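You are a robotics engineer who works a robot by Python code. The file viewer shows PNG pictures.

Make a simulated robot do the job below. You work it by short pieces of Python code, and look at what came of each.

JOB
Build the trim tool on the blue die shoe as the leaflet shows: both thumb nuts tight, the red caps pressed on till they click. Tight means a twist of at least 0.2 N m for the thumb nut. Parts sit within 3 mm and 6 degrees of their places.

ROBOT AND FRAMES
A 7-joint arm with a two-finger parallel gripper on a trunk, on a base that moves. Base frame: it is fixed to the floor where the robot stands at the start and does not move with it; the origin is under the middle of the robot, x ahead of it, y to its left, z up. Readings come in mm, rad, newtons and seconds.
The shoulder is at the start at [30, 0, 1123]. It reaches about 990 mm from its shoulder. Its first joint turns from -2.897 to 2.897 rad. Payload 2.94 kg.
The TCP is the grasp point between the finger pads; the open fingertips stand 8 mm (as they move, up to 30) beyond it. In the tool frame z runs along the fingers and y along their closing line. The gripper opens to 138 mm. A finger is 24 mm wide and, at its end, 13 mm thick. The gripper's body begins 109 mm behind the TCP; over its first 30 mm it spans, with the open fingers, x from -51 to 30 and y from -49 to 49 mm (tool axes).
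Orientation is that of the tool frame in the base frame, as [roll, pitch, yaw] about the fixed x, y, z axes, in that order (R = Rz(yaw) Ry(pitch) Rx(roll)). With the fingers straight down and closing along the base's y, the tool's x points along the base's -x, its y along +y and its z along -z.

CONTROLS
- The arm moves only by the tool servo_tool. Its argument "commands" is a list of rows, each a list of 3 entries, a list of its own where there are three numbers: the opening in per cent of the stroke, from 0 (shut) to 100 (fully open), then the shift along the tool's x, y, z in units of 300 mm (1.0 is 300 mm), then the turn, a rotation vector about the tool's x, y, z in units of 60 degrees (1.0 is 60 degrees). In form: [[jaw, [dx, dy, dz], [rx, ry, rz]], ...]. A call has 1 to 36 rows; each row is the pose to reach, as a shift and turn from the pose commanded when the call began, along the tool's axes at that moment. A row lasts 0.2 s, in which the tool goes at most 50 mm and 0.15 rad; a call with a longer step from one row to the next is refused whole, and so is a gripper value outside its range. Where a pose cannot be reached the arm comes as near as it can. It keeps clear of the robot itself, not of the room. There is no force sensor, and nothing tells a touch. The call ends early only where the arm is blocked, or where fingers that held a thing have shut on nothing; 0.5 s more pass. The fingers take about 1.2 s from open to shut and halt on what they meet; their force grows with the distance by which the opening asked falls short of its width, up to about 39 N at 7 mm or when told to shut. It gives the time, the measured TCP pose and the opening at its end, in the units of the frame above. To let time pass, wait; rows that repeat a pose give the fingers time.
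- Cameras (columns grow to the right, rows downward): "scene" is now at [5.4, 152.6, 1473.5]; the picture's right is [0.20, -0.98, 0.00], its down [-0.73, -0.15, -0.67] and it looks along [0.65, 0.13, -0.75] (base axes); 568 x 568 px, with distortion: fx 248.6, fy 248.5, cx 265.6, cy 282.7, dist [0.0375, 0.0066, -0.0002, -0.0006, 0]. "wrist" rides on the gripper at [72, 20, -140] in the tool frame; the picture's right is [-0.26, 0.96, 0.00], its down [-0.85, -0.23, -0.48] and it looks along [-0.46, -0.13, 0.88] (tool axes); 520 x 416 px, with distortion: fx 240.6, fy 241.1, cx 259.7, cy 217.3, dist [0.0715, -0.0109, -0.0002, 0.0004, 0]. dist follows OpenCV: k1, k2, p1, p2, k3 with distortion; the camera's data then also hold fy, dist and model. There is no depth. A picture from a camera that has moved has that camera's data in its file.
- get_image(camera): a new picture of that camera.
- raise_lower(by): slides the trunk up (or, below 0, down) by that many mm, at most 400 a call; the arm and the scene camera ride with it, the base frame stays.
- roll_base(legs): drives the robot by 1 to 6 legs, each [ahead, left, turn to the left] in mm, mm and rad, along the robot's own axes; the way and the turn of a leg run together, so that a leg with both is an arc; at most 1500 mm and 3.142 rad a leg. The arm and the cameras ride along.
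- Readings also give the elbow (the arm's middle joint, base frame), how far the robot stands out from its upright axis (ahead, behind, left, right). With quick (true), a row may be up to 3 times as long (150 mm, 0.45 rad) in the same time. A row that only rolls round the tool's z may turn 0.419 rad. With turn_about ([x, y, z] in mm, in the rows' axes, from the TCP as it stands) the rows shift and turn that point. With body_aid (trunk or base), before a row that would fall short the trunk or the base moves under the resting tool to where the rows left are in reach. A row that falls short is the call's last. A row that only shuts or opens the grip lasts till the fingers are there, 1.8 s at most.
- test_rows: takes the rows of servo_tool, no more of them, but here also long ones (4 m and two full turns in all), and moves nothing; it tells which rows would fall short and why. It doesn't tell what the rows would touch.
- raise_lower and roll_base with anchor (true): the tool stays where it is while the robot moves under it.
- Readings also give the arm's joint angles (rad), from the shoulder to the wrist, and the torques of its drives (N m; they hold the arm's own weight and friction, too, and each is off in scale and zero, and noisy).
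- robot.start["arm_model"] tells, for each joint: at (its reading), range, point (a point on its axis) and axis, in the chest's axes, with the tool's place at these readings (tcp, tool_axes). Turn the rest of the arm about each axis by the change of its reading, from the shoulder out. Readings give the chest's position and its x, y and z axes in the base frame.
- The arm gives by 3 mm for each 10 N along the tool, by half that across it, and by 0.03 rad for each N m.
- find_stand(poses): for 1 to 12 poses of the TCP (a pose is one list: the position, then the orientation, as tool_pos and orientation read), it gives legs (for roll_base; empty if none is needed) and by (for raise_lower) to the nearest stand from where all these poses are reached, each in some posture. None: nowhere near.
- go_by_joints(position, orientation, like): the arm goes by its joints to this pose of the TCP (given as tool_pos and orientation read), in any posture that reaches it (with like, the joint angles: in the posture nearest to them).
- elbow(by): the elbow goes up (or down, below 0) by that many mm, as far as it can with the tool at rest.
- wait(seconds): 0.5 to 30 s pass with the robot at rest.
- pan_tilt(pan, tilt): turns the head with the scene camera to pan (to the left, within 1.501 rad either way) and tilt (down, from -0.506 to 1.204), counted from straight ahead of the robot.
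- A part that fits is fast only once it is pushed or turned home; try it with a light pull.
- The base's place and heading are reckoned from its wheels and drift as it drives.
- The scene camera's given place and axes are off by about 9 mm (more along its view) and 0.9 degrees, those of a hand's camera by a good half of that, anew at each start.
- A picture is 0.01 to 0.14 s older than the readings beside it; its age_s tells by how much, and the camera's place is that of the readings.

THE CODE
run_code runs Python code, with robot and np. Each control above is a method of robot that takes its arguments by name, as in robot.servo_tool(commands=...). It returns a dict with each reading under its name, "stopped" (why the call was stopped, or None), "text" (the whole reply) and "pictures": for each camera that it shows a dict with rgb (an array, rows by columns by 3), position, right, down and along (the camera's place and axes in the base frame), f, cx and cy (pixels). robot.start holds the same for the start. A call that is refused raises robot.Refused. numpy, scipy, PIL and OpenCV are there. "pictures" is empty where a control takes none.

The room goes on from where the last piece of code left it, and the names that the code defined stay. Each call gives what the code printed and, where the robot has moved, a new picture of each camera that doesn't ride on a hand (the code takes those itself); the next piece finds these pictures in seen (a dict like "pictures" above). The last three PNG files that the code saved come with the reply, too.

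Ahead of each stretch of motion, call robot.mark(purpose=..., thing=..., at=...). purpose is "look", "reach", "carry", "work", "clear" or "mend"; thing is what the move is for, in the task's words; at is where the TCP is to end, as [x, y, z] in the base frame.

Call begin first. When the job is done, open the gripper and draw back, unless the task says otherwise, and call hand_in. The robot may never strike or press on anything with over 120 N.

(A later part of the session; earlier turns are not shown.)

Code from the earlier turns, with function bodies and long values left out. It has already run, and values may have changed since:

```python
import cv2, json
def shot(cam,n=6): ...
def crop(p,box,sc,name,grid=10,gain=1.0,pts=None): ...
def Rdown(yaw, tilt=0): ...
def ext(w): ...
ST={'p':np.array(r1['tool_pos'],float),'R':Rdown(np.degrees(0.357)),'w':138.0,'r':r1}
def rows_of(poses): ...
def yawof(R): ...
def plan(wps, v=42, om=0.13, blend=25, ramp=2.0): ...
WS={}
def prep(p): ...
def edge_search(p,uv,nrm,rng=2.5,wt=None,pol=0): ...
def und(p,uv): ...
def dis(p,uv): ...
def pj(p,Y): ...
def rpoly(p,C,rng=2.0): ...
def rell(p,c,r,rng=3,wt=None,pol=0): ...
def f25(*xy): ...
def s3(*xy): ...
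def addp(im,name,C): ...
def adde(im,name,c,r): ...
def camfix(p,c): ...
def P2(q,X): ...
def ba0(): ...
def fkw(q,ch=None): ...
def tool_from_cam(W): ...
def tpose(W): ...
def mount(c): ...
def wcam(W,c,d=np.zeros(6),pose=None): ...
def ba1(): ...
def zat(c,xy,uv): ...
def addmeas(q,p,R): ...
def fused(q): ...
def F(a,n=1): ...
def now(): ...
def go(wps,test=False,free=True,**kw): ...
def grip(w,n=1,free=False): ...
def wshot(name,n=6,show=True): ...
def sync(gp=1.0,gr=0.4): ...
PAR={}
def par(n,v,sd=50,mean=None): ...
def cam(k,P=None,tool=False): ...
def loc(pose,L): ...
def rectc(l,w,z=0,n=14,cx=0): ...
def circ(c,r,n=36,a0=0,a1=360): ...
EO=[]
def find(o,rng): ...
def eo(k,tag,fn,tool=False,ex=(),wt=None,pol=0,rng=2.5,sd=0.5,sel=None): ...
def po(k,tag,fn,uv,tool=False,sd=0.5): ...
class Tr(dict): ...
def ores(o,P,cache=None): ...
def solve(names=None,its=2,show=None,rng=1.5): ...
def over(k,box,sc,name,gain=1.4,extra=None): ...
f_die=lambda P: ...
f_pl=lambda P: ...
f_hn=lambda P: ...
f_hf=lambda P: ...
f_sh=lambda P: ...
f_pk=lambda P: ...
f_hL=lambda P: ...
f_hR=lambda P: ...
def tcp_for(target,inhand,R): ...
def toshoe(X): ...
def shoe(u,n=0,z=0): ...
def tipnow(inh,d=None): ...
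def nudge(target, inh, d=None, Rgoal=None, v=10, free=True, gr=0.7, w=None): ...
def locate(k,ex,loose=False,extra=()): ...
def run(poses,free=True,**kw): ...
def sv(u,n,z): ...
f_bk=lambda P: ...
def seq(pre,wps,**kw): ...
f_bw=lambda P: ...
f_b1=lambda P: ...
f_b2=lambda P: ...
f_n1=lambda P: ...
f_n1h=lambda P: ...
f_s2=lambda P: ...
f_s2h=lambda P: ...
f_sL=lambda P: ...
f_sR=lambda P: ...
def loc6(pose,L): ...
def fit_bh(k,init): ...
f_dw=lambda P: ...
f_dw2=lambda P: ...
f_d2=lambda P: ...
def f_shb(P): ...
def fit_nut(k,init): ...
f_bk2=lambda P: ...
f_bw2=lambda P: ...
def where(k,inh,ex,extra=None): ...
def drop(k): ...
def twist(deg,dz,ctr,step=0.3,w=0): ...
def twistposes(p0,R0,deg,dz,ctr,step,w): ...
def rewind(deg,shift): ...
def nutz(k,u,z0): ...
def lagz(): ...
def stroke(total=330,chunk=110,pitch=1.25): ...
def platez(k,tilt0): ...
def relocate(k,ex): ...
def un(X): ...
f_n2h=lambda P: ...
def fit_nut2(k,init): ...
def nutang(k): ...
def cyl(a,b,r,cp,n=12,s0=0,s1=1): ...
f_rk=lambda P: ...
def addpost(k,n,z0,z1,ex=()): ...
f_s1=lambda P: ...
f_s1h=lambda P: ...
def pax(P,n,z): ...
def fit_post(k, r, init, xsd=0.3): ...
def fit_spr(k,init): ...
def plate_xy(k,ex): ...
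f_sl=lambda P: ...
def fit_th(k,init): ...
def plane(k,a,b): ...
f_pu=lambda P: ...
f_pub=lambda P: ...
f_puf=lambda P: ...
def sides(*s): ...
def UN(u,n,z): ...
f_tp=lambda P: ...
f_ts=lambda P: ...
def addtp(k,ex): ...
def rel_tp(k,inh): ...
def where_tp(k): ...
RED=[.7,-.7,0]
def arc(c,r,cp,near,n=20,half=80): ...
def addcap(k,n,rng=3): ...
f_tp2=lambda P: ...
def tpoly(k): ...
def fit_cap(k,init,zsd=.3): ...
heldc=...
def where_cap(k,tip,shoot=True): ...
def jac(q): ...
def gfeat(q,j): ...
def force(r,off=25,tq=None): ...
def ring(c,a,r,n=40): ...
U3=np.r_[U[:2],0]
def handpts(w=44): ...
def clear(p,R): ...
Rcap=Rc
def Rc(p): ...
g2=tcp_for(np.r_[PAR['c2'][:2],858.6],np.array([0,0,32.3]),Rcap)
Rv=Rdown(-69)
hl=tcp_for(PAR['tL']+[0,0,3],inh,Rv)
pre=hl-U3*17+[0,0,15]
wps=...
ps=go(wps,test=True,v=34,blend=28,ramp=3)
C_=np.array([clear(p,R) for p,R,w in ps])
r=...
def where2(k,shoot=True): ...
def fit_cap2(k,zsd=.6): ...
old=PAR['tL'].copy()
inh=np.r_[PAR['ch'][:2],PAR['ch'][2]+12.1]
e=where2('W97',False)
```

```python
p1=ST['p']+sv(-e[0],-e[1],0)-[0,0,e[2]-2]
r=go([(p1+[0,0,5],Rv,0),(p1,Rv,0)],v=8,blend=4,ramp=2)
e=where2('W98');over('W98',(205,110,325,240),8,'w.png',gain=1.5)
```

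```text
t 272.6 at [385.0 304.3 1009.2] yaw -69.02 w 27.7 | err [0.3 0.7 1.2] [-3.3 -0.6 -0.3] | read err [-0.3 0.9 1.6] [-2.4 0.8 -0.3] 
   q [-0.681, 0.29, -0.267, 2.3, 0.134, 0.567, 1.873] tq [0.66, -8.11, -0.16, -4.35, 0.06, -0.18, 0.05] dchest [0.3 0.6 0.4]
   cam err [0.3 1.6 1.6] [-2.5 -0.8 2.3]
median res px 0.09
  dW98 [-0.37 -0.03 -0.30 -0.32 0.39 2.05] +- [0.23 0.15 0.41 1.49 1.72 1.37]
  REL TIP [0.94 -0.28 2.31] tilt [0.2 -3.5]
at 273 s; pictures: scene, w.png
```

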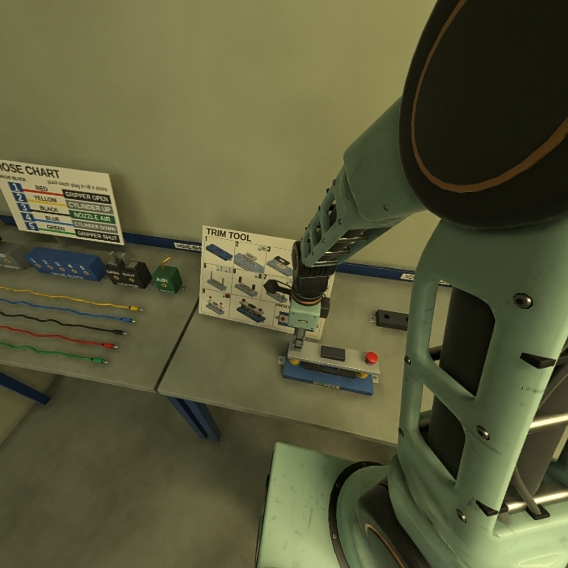

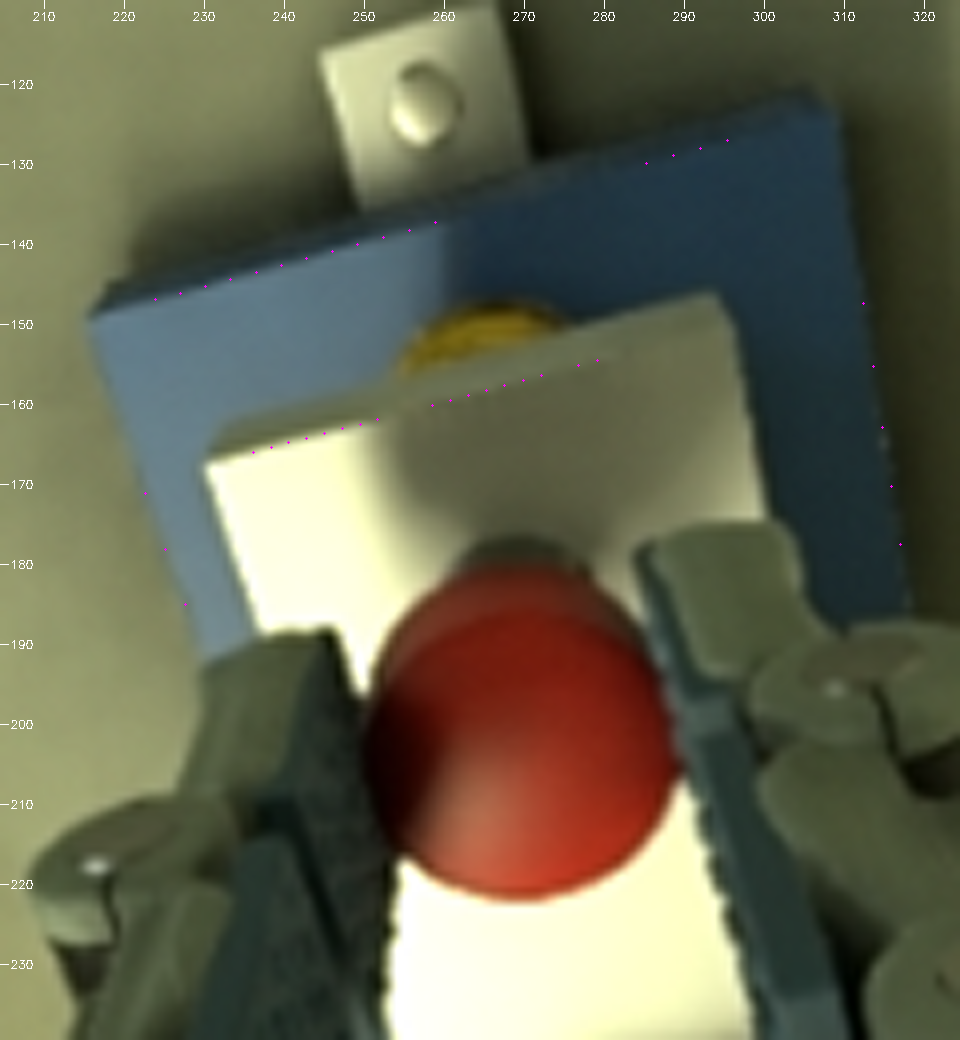

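```python
p1=ST['p']+sv(-e[0],-e[1],0)*0.7
r=run([(p1-[0,0,z],ST['R'],0) for z in (.6,2,3.7,5.3,6.5)],free=False);print(F(force(r)[0][:3]))
e=where2('W99');chA=PAR['ch'].copy();fit_cap2('W99');over('W99',(205,110,325,240),8,'w.png',gain=1.5)
```

```text
t 274.0 at [385.2 301.5 1001.5] yaw -68.90 w 27.7 | err [0.4 -1.4 0.1] [-4.1 0.4 1.8] | read err [0.3 0.3 1.0] [-2.4 0.8 -0.3] 
   q [-0.67, 0.307, -0.262, 2.309, 0.145, 0.543, 1.855] tq [1.27, -8.27, -0.32, -3.92, 0.08, -0.14, -0.02] dchest [0.4 0.6 0.4]
[-0.1 0.2 -0.2]
   cam err [-0.1 -0.6 -0.1] [-4.0 -1.0 2.9]
median res px 0.10
  dW99 [-0.10 0.42 -0.38 0.28 0.06 1.07] +- [0.22 0.14 0.39 1.46 1.71 1.35]
  REL TIP [-1.51 0.23 -5.48] tilt [-0.4 -3.8]
median res px 0.10
  ch [-1.42 -0.24 20.65] +- [0.23 0.15 0.45]
at 274 s; pictures: scene, w.png
```

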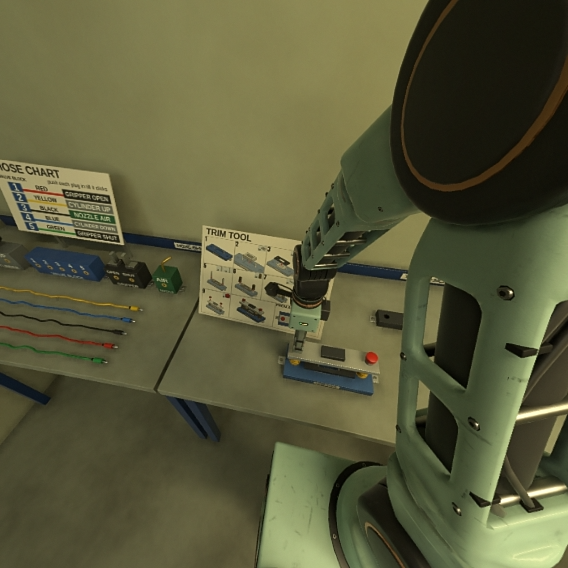

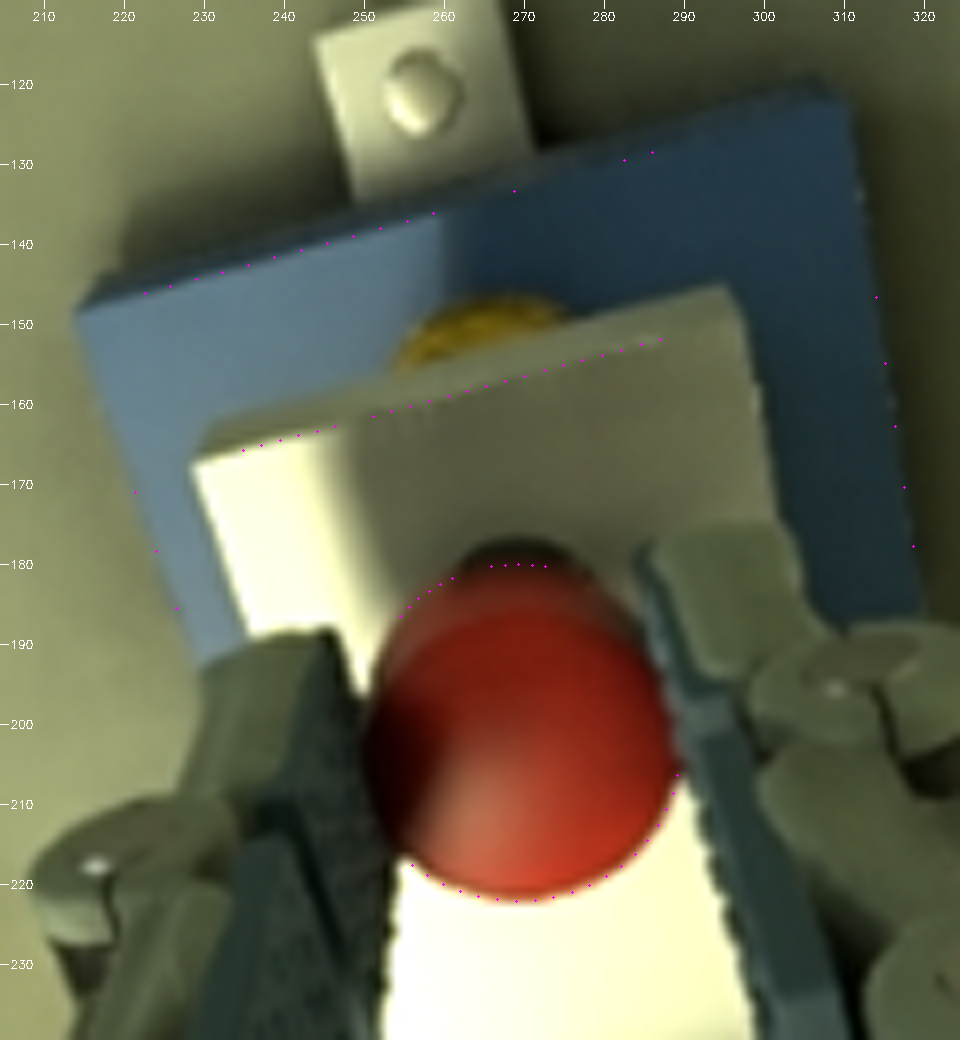

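```python
p1=ST['p']+sv(0.45,0,0)
robot.mark(purpose='work',thing='press the second red cap till it clicks',at=list(map(float,p1-[0,0,5])))
r=run([(p1-[0,0,z]+sv(0,max(0,z-5)*.04,0),ST['R'],0) for z in (1.5,3.5,5.5,8,11,14,17,19.5)],free=False);print(F(force(r)[0][:3]))
e=where2('W100');fit_cap2('W100',zsd=3);over('W100',(205,110,325,240),8,'w.png',gain=1.5)
```

```text
t 276.1 at [386.4 305.7 994.9] yaw -68.82 w 27.7 | err [2.3 2.6 13.0] [0.4 -5.9 3.1] | read err [1.1 1.6 13.9] [0.3 -9.1 4.7] 
   q [-0.67, 0.328, -0.255, 2.306, 0.155, 0.518, 1.852] tq [-0.17, 0.86, 0.33, 0.88, 0.34, -0.53, 0.04] dchest [-0.9 -0.8 0.5]
[0.5 1.8 -28.4]
   cam err [1.9 2.0 14.3] [3.8 -7.3 4.0]
median res px 0.14
  dW100 [-0.80 -1.55 1.21 1.56 1.06 0.55] +- [0.22 0.14 0.40 1.49 1.71 1.35]
  REL TIP [0.54 -1.32 -10.51] tilt [4.8 2.0]
median res px 0.10
  ch [-1.40 -0.19 18.06] +- [0.30 0.14 0.63]
at 276 s; pictures: scene, w.png
```

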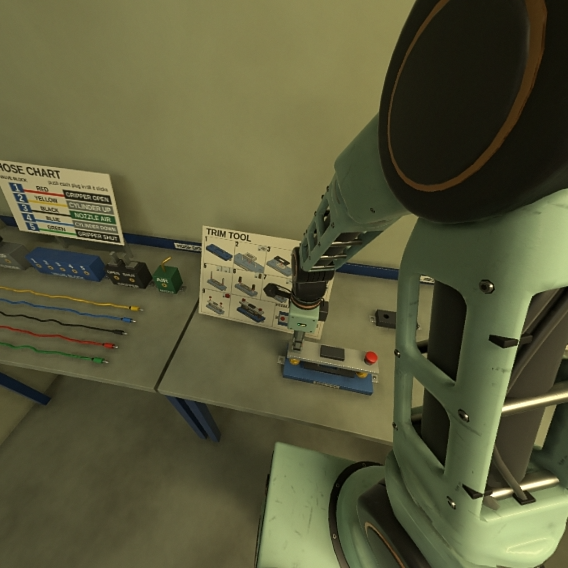

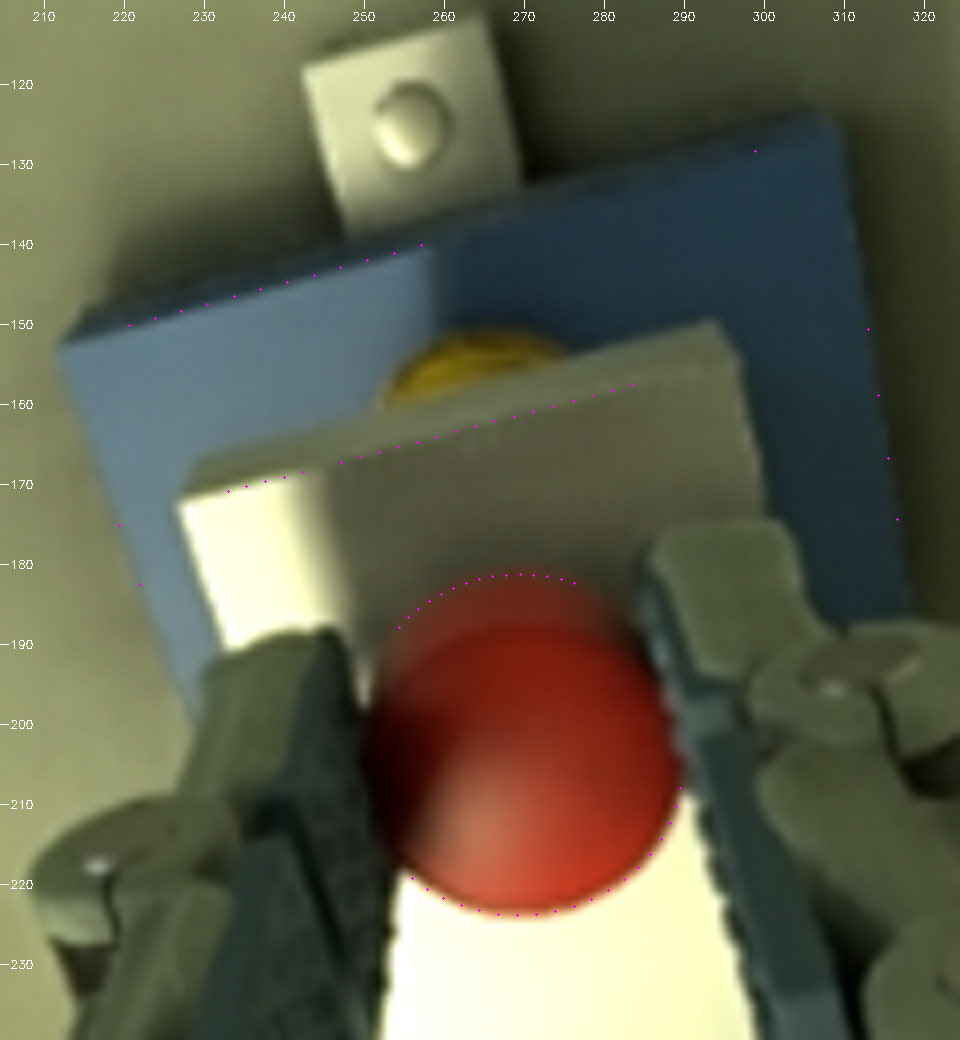

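```python
p2=ST['p'].copy();pt=np.r_[p1[:2],p2[2]+16.5]
robot.mark(purpose='work',thing='try the second red cap with a light pull',at=list(map(float,pt)))
r=run([(p2+(pt-p2)*z/16.5,ST['R'],0) for z in (3.5,8.5,12.5,15.2,16.5)],free=False);f_,s_,d_=force(r);print(F(f_[:3]),F(s_[:3]),F(d_,2))
e=where2('W101');fit_cap2('W101',zsd=3);over('W101',(205,110,325,240),8,'w.png',gain=1.5)
```

```text
t 277.3 at [384.4 304.2 998.1] yaw -68.90 w 27.7 | err [-0.2 0.8 -0.3] [0.8 -7.7 1.7] | read err [-0.1 -0.6 -0.5] [0.6 -10.0 1.7] 
   q [-0.677, 0.314, -0.26, 2.314, 0.148, 0.522, 1.861] tq [0.45, -8.42, -0.46, -2.93, 0.08, 0.6, 0.04] dchest [0.1 1.9 0.5]
[-2.0 -1.6 2.2] [0.3 0.3 0.9] [-0.46 -0.09 -0.06 0.97 0.07 0.76 0.03]
   cam err [0.3 0.7 -1.1] [1.5 -8.0 3.7]
median res px 0.11
  dW101 [0.67 -0.34 0.11 1.31 0.85 0.95] +- [0.22 0.14 0.40 1.50 1.71 1.34]
  REL TIP [0.37 -0.78 -8.41] tilt [6.9 2.1]
median res px 0.10
  ch [-1.40 -0.16 17.98] +- [0.31 0.14 0.64]
at 277 s; pictures: scene, w.png
```

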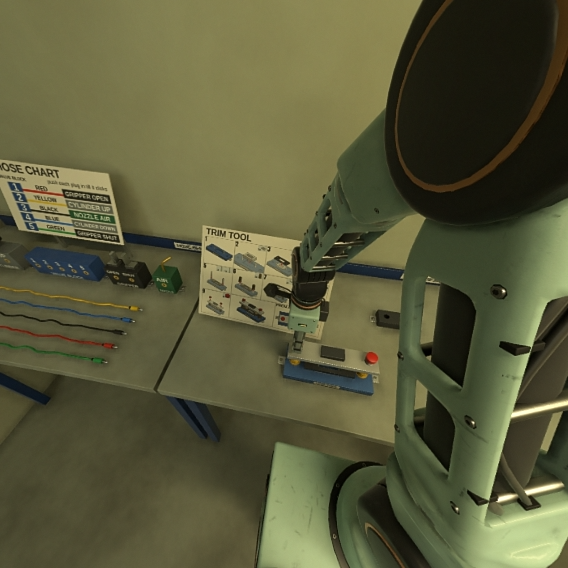

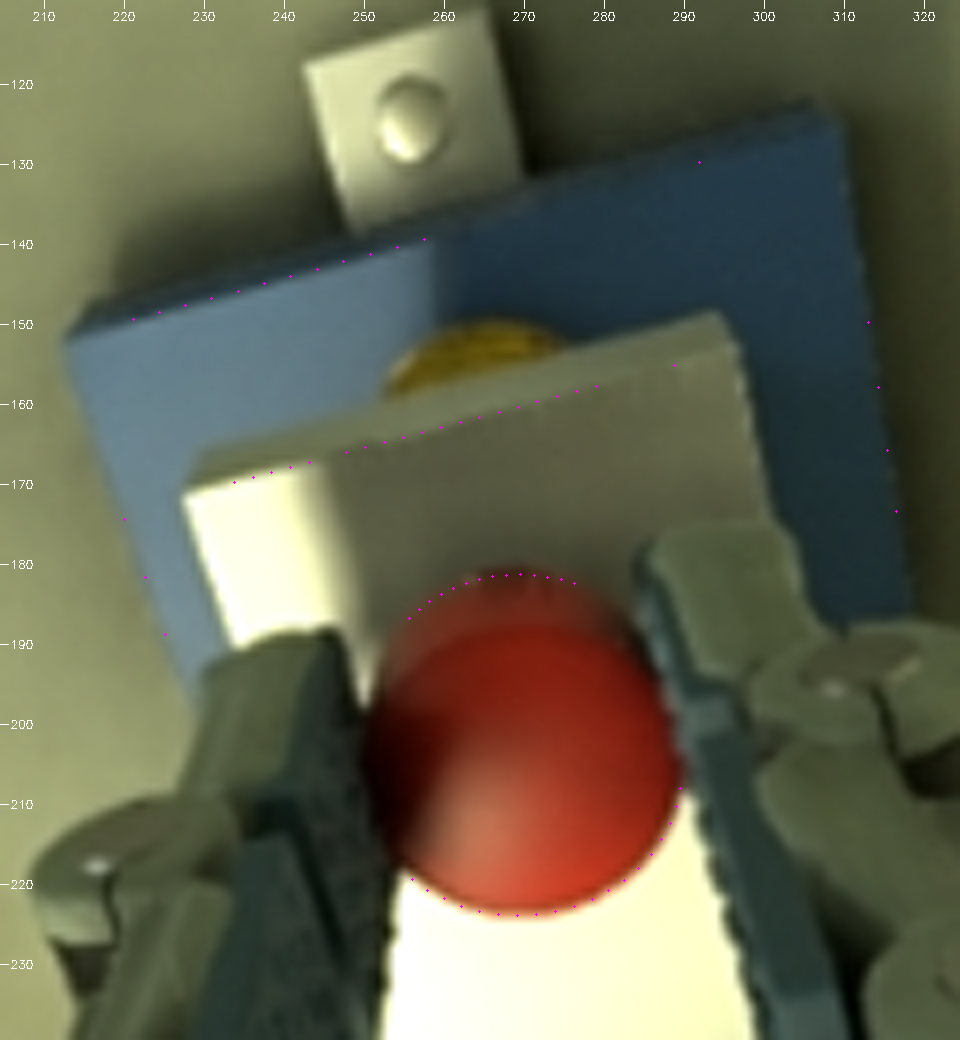

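```python
for k in ['W97','W99','W100','W101']:
    nm='tq'+k;par(nm,PAR['tp2'].copy(),[2,2,.05,.6])
    eo(k,'tp',(lambda nm:lambda P:loc(P[nm],rectc(*P['pls'][:2],n=24)))(nm),ex=[heldc])
    solve([nm,'d'+k],show=[]);p,R=cam(k)['T']
    print(k,'left hole',F(toshoe(loc(PAR[nm],[[-93.87,0,0]])[0]),2),'cap',F(toshoe(p+R@inh),2))
```

```text
median res px 0.11
  tqW97 [419.58 213.41 949.14 -69.01] +- [0.20 0.16 0.05 0.13]
W97 left hole [93.55 -0.75 68.88] cap [76.61 -0.09 110.81]
median res px 0.10
  tqW99 [419.70 213.41 949.14 -68.97] +- [0.29 0.28 0.05 0.17]
W99 left hole [93.51 -0.78 68.88] cap [92.83 0.04 88.26]
median res px 0.10
  tqW100 [419.54 214.01 949.14 -68.97] +- [0.30 0.29 0.05 0.17]
W100 left hole [94.12 -0.86 68.88] cap [95.27 -1.49 82.68]
median res px 0.10
  tqW101 [419.46 213.76 949.15 -68.92] +- [0.30 0.29 0.05 0.17]
W101 left hole [93.92 -0.60 68.88] cap [94.98 -0.87 84.97]
at 277 s; pictures: none, as the robot has not moved
```

```python
p3=ST['p']+sv(0,-.4,0)
robot.mark(purpose='work',thing='press the capped thin post back home',at=[float(p3[0]),float(p3[1]),995.5])
r=run([(p3-[0,0,z],ST['R'],0) for z in (2.5,6,9)],free=False);f_=force(r)[0];print(F(f_[:3]))
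e=where2('W102')
if e[2]<-9.9:
    robot.mark(purpose='clear',thing='second red cap on the thin post',at=list(map(float,UN(0,440,1110))))
    r=run([(p3-[0,0,3],ST['R'],0),(p3-[0,0,2.5],ST['R'],44),(p3-[0,0,2.5],ST['R'],44)]);print(F(force(r)[0][:3]))
    wshot('W103',show=False);crop(WS['W103'],(130,100,390,330),4,'w.png',gain=1.3)
```

```text
t 278.2 at [386.2 304.1 995.6] yaw -68.81 w 27.7 | err [1.2 0.6 6.1] [3.3 -4.6 3.2] | read err [0.6 0.7 7.8] [3.3 -5.8 3.7] 
   q [-0.665, 0.323, -0.255, 2.311, 0.159, 0.517, 1.843] tq [0.38, -2.89, 0.26, -0.9, 0.17, 0.14, 0.07] dchest [-1.6 -0.3 1.4]
[-1.0 0.3 -14.7]
   cam err [-0.2 0.4 7.1] [6.1 -5.9 3.8]
median res px 0.13
  dW102 [-0.52 -0.73 0.72 1.53 1.07 0.54] +- [0.22 0.14 0.40 1.51 1.71 1.35]
  REL TIP [-0.20 -1.08 -10.33] tilt [3.5 4.9]
t 279.1 at [383.9 303.0 996.2] yaw -68.73 w 44.0 | err [-1.1 -0.5 0.3] [-1.8 1.5 4.7] | read err [-1.2 -1.2 0.4] [-1.7 -1.3 2.7] 
   q [-0.667, 0.321, -0.255, 2.311, 0.157, 0.527, 1.845] tq [1.17, -8.06, -0.25, -4.09, 0.14, -0.04, 0.01] dchest [0.5 -0.2 -0.1]
[-0.4 0.3 -0.0]
   cam err [-0.4 0.5 0.6] [0.7 1.3 4.7]
at 279 s; pictures: scene, w.png
```

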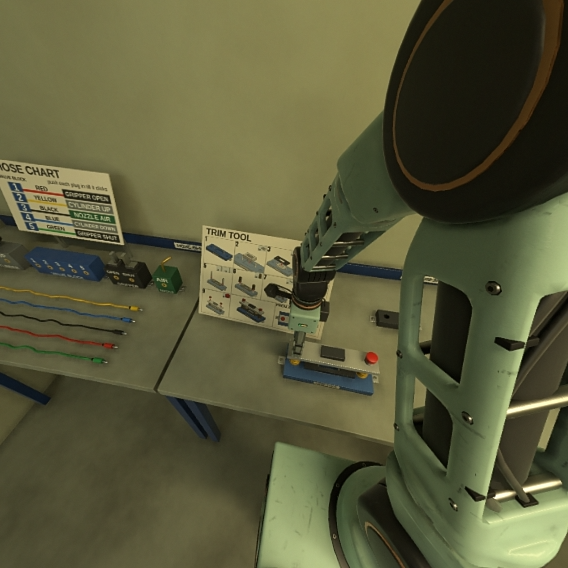

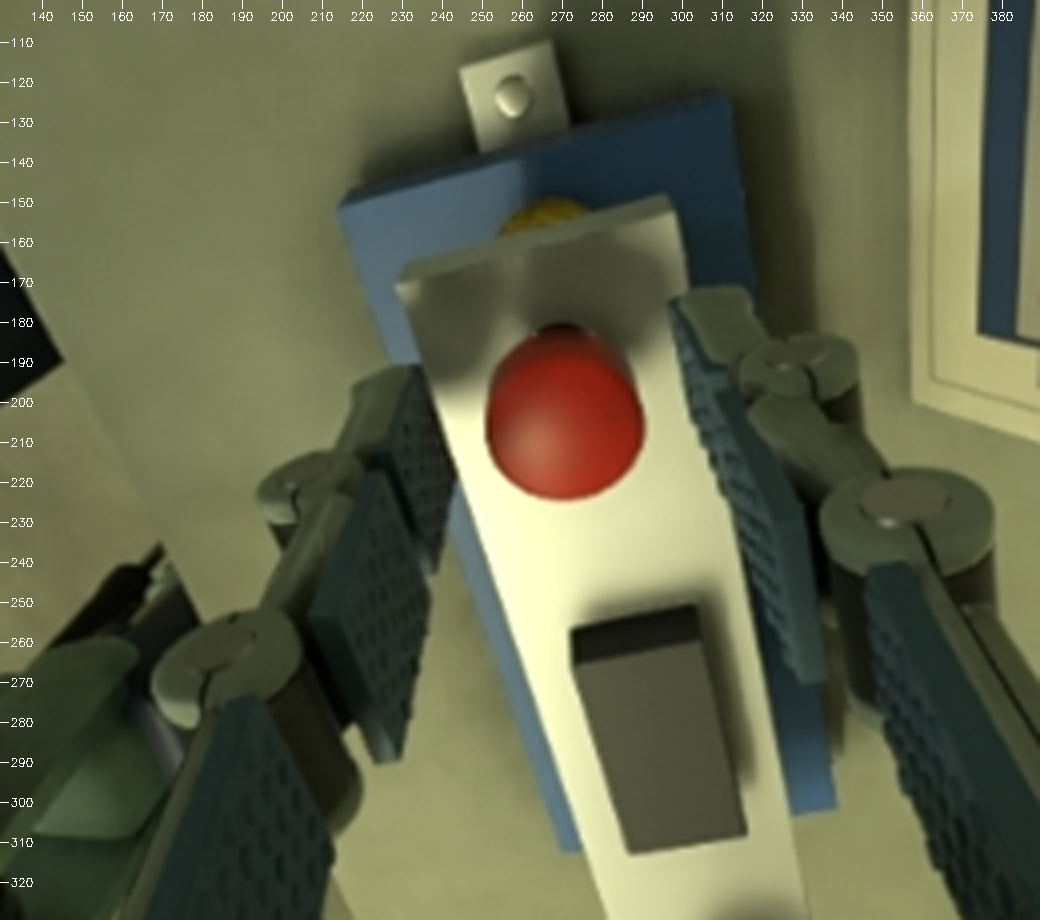

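```python
pe=UN(110,462,1130)
robot.mark(purpose='clear',thing='finished trim tool',at=list(map(float,pe)))
r=go([(ST['p']+[0,0,55],ST['R'],44),(pe,ST['R'],80)],v=30,blend=25,ramp=2)
wshot('W104')
SE=shot('scene');crop(SE,(265,320,395,410),10,'s.png',gain=1.5)
```

```text
t 281.0 at [389.7 267.8 1131.5] yaw -68.82 w 79.8 | err [-2.2 -0.4 1.5] [0.7 -0.0 3.1] | read err [-2.8 -0.9 1.9] [0.2 -0.6 3.7] 
   q [-0.672, -0.03, -0.323, 2.234, -0.012, 0.935, 1.915] tq [0.66, -5.07, 0.34, -5.63, 0.01, -0.07, -0.04] dchest [0.4 -0.3 0.0]
   cam err [-1.1 -1.8 3.0] [-0.6 2.1 2.5]
at 281 s; pictures: scene, w.png, s.png
```

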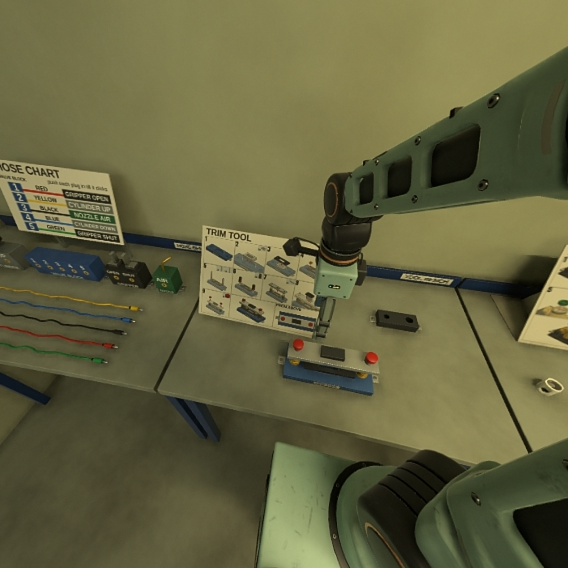

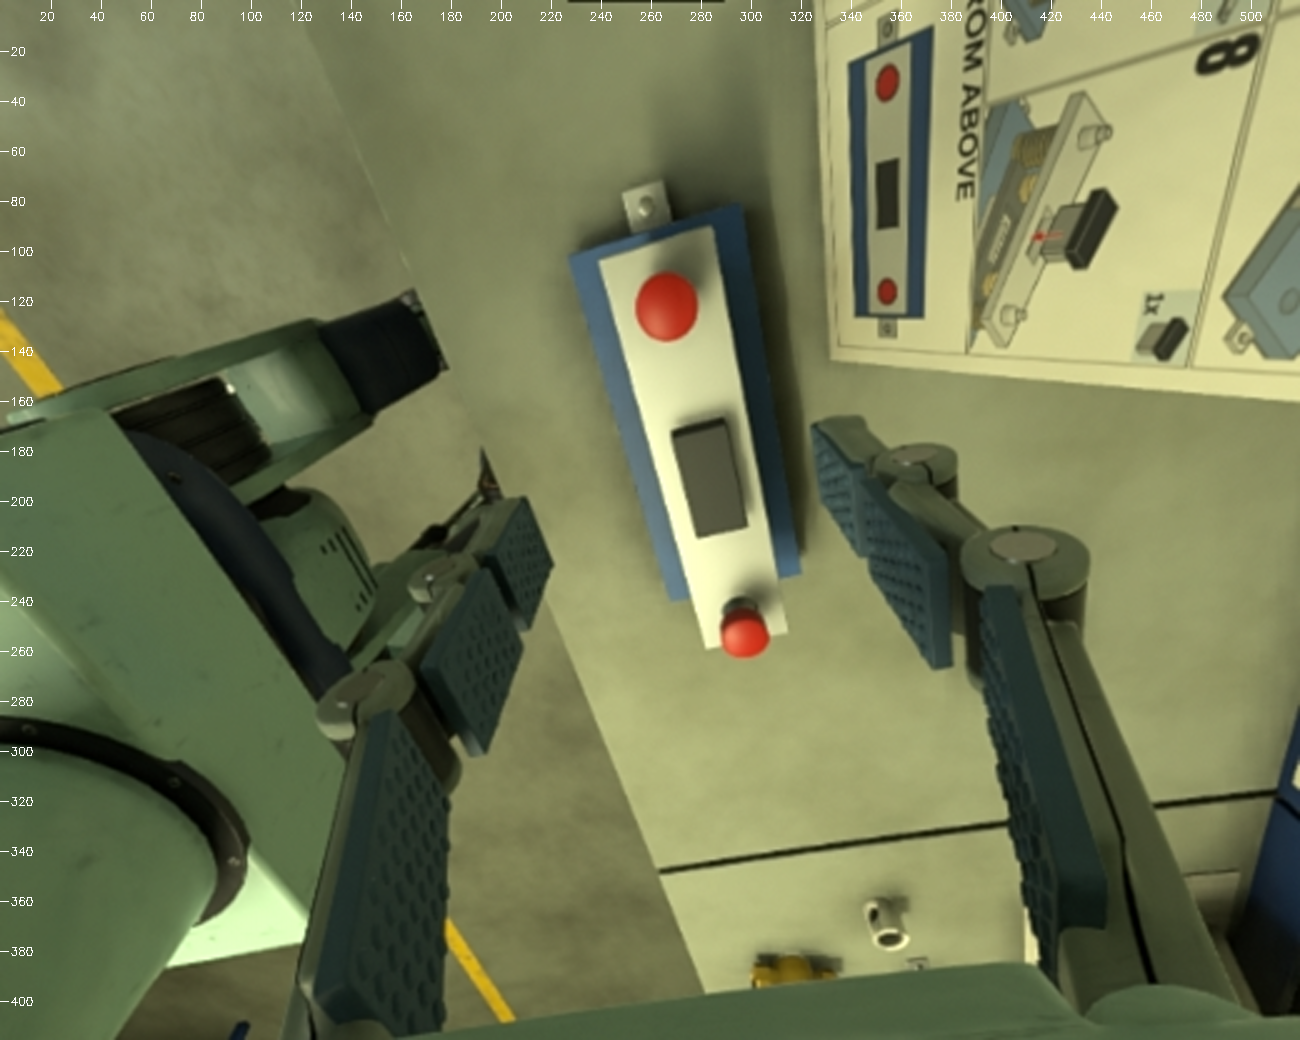

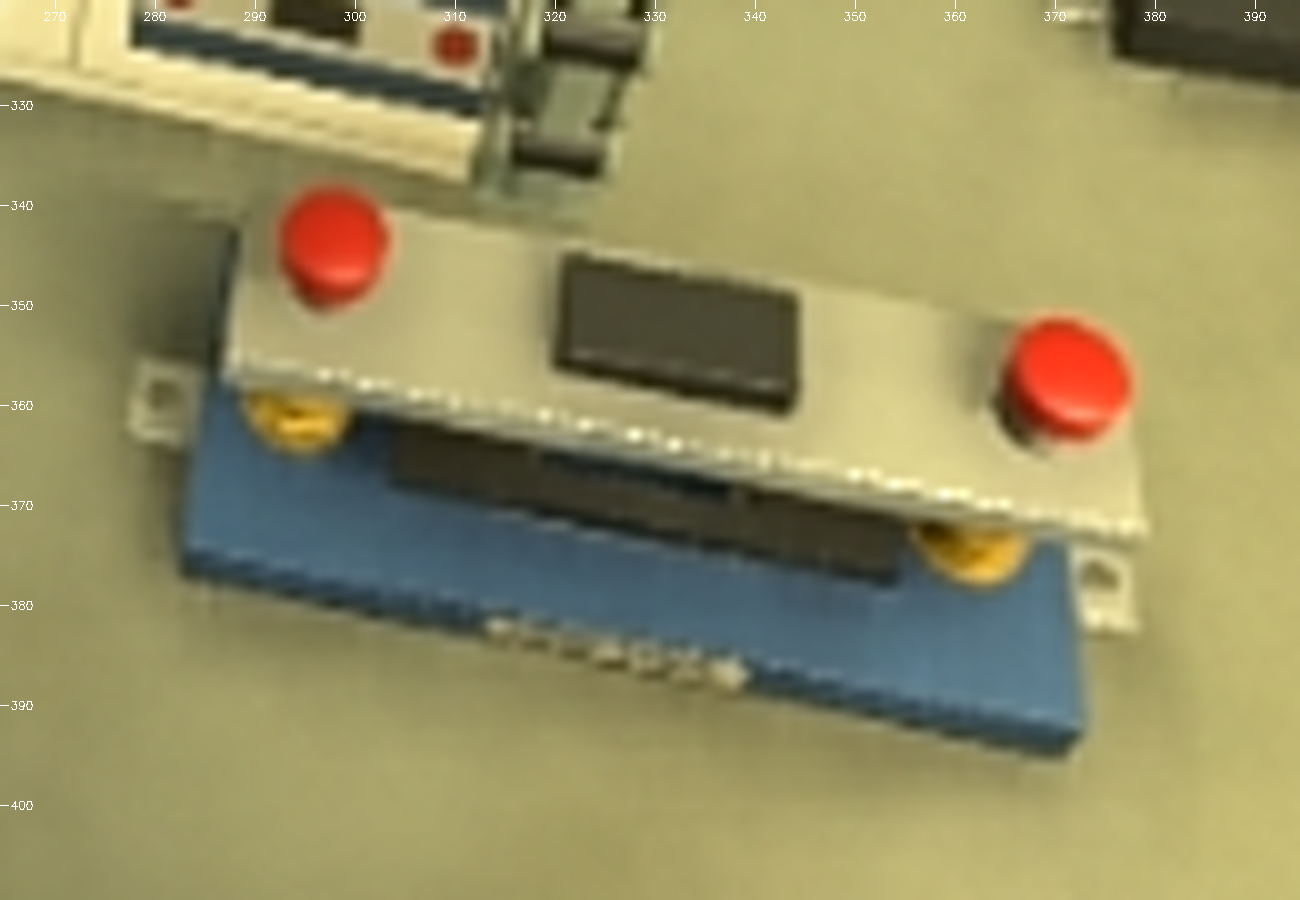

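```python
EO_old=list(EO);EO[:]=[]
par('cR',np.r_[PAR['tR'][:2],976.6],[2,2,3]);par('cL',np.r_[PAR['tL'][:2],976.6],[2,2,3]);par('tpf',PAR['tp2'].copy(),[1.5,1.5,1.5,.6])
f_tpf=lambda P:loc(P['tpf'],rectc(*P['pls'][:2],n=30))
def hull(c,X): return cv2.convexHull(P2(c,np.array(X,float)).astype(np.float32))[:,0].astype(float)
def fingers(k):
    w=WS[k]['w'];c=cam(k,tool=True)
    return [hull(c,[[x,s*(w/2+t),z] for x in(-15,15) for t,z in((-2,32),(15,32),(-2,-70),(24,-70))]) for s in(-1,1)]
KS=['W92','W93','W103','W104']
for it in range(2):
  for k in KS:
    if it==0: par('d'+k,np.zeros(6),[1,1,1,2,2,2])
    c=cam(k);ex=fingers(k);caps=[]
    for n_ in('cR','cL'):
        Y=(PAR[n_]-c['position'])@c['R'];uv=P2(c,PAR[n_][None])[0]
        if Y[2]>0 and 20<uv[0]<500 and 20<uv[1]<375:
            caps.append(hull(c,np.vstack([circ(PAR[n_],16),circ(PAR[n_]-[0,0,28],14)])))
            a_=np.degrees(np.arctan2(c['position'][1]-PAR[n_][1],c['position'][0]-PAR[n_][0]))
            eo(k,n_+'t',(lambda n_,a_:lambda P:circ(P[n_],P['cs_'][0],20,a_+100,a_+260))(n_,a_),wt=RED,rng=3)
            eo(k,n_+'b',(lambda n_,a_:lambda P:circ(P[n_]-[0,0,11.6],P['cs_'][0],20,a_-60,a_+60))(n_,a_),wt=RED,rng=3,sd=.7)
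    eo(k,'tp',f_tpf,ex=ex+caps)
    X=loc(PAR['tp2'],[[x,-28,0] for x in np.linspace(-119,119,9)]+[[x,28,0] for x in np.linspace(119,-119,9)]);Y=(X-c['position'])@c['R'];X=X[np.hypot(Y[:,0],Y[:,1])<1.9*Y[:,2]]
    eo(k,'sh',f_sh,ex=ex+caps+[P2(c,X)],sd=.8)
  solve(['cR','cL','tpf']+['d'+k for k in KS],show=['cR','cL','tpf'])
for n_ in('cR','cL','tpf'): print(n_,F(toshoe(PAR[n_][:3]),2))
over('W103',(180,120,380,380),4,'a.png',gain=1.2);over('W104',(200,70,340,280),5,'b.png',gain=1.2)
```

```text
median res px 0.12
  cR [452.54 127.03 978.47] +- [0.19 0.29 0.47]
  cL [385.65 300.31 976.32] +- [0.20 0.27 0.64]
  tpf [419.52 214.06 949.80 -68.96] +- [0.13 0.18 0.40 0.07]
median res px 0.11
  cR [452.53 127.03 978.47] +- [0.19 0.30 0.47]
  cL [385.65 300.34 976.37] +- [0.20 0.27 0.64]
  tpf [419.52 214.06 949.79 -68.97] +- [0.13 0.18 0.40 0.07]
cR [-92.77 -0.56 98.20]
cL [93.00 -0.20 96.10]
tpf [0.30 -0.91 69.52]
at 281 s; pictures: a.png, b.png
```

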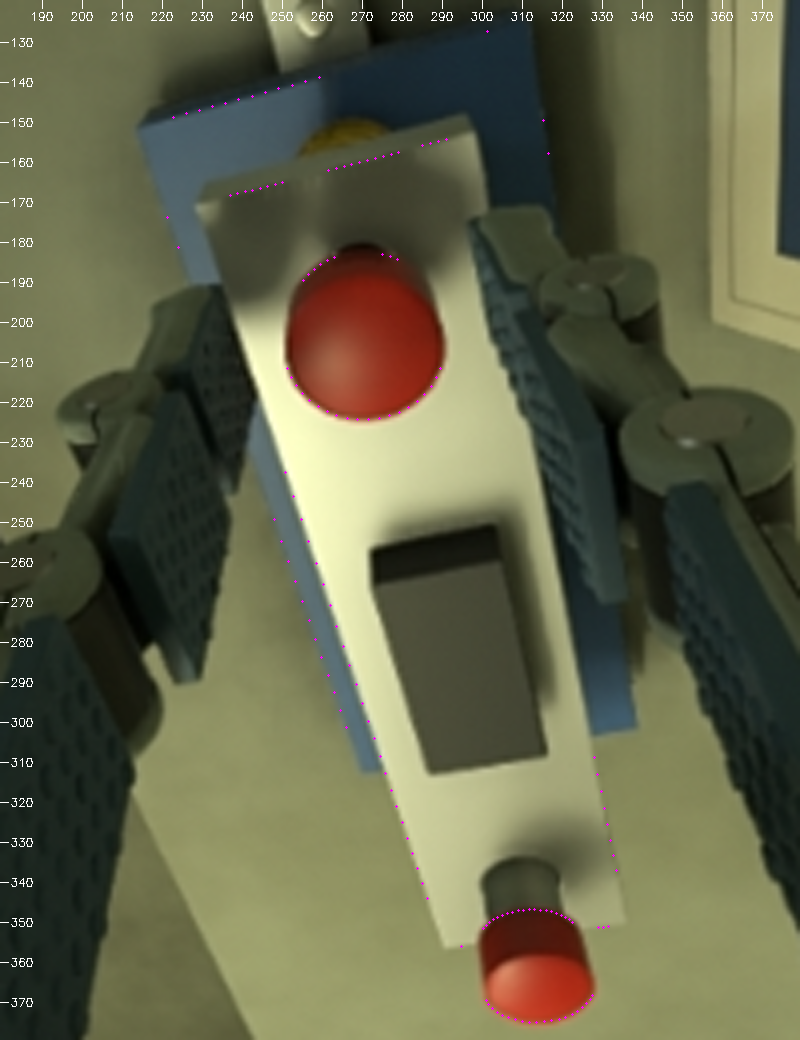

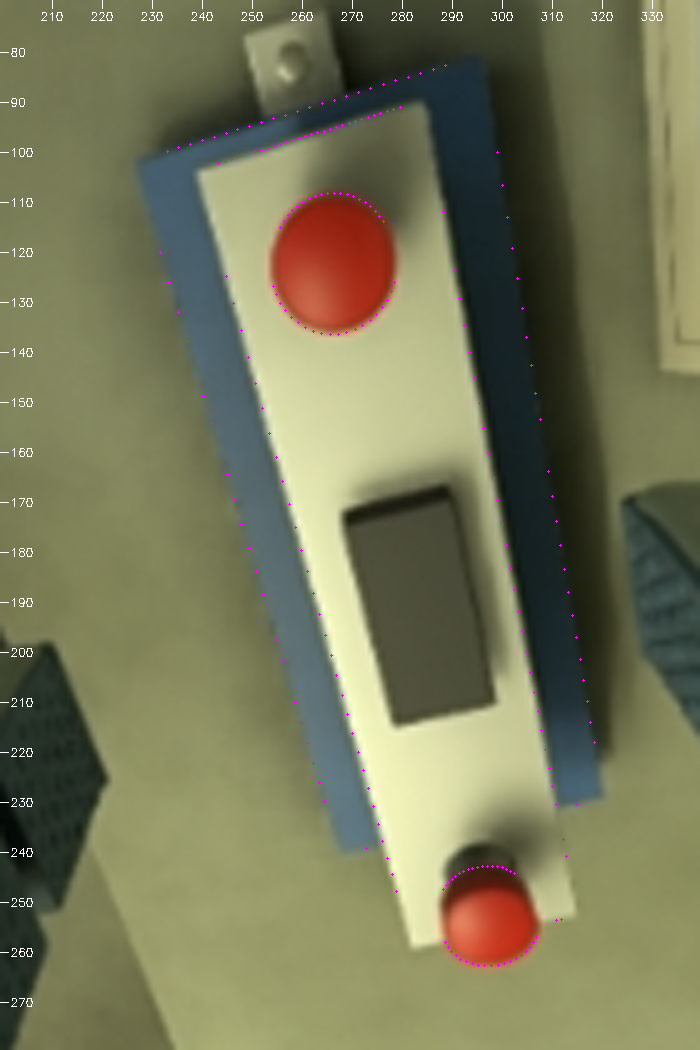

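```python
EO[:]=[o for o in EO if not(o['tag']=='cRt' and o['k'] in('W103','W104'))]
par('pr',np.r_[PAR['tR'][:2],949.5],[2,2,.3])
for k in('W103','W104'): eo(k,'pr',lambda P:circ(P['pr'],11.16,14,111-70,111+70),rng=2)
solve(['cR','cL','tpf','pr']+['d'+k for k in KS],show=['cR','cL','tpf','pr'])
for n_ in('cR','cL','tpf','pr'): print(n_,F(toshoe(PAR[n_][:3]),2))
cs=camfix(SE,PAR['cs']);im=SE['rgb'].astype(float);red=np.clip((im[...,0]-im[...,1])/(im[...,0]+im[...,1]+1)/.55,0,1)
for n_ in('cR','cL'):
    x,y=P2(cs,(PAR[n_]-[0,0,5])[None])[0];Y_,X_=np.mgrid[int(y)-12:int(y)+13,int(x)-12:int(x)+13];m=red[Y_,X_]*(red[Y_,X_]>.12);uv=np.array([(m*X_).sum(),(m*Y_).sum()])/m.sum()
    print(n_,F(uv-[x,y],2),'px per mm z',F(P2(cs,(PAR[n_]-[0,0,4])[None])[0]-[x,y],2))
crop(SE,(185,210,355,350),7,'s.png',gain=1.4)
```

```text
median res px 0.11
  cR [452.66 126.90 978.12] +- [0.20 0.30 0.45]
  cL [385.63 300.36 976.34] +- [0.20 0.27 0.61]
  tpf [419.51 214.07 949.80 -68.96] +- [0.13 0.18 0.36 0.07]
  pr [453.44 126.58 949.53] +- [0.31 0.45 0.28]
cR [-92.95 -0.63 97.86]
cL [93.02 -0.19 96.08]
tpf [0.32 -0.91 69.54]
pr [-93.53 -1.25 69.27]
cR [0.20 0.18] px per mm z [0.12 -0.18]
cL [-0.20 -0.40] px per mm z [0.04 -0.18]
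at 281 s; pictures: s.png
```

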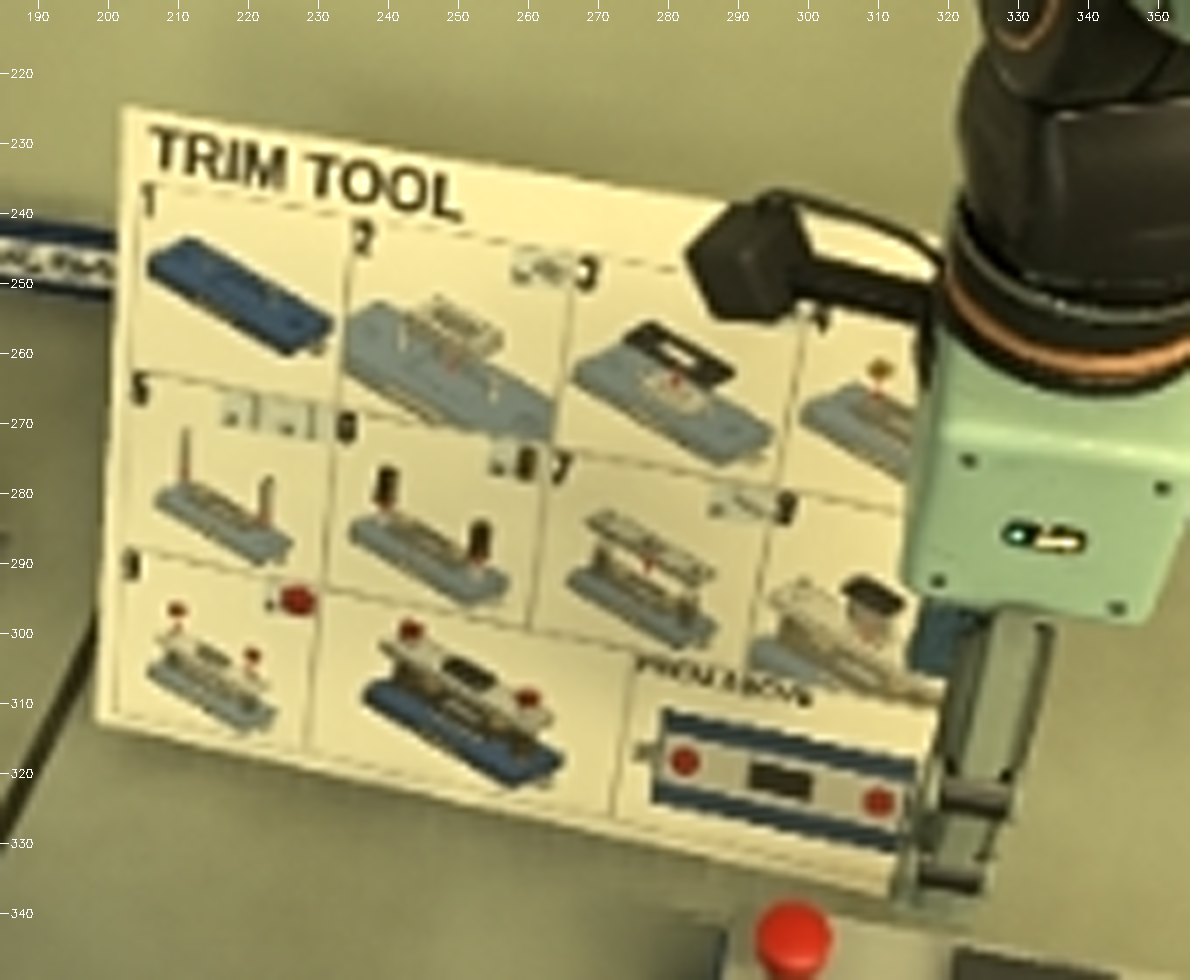

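Request:
hand_in()

```text
Handed in.
```

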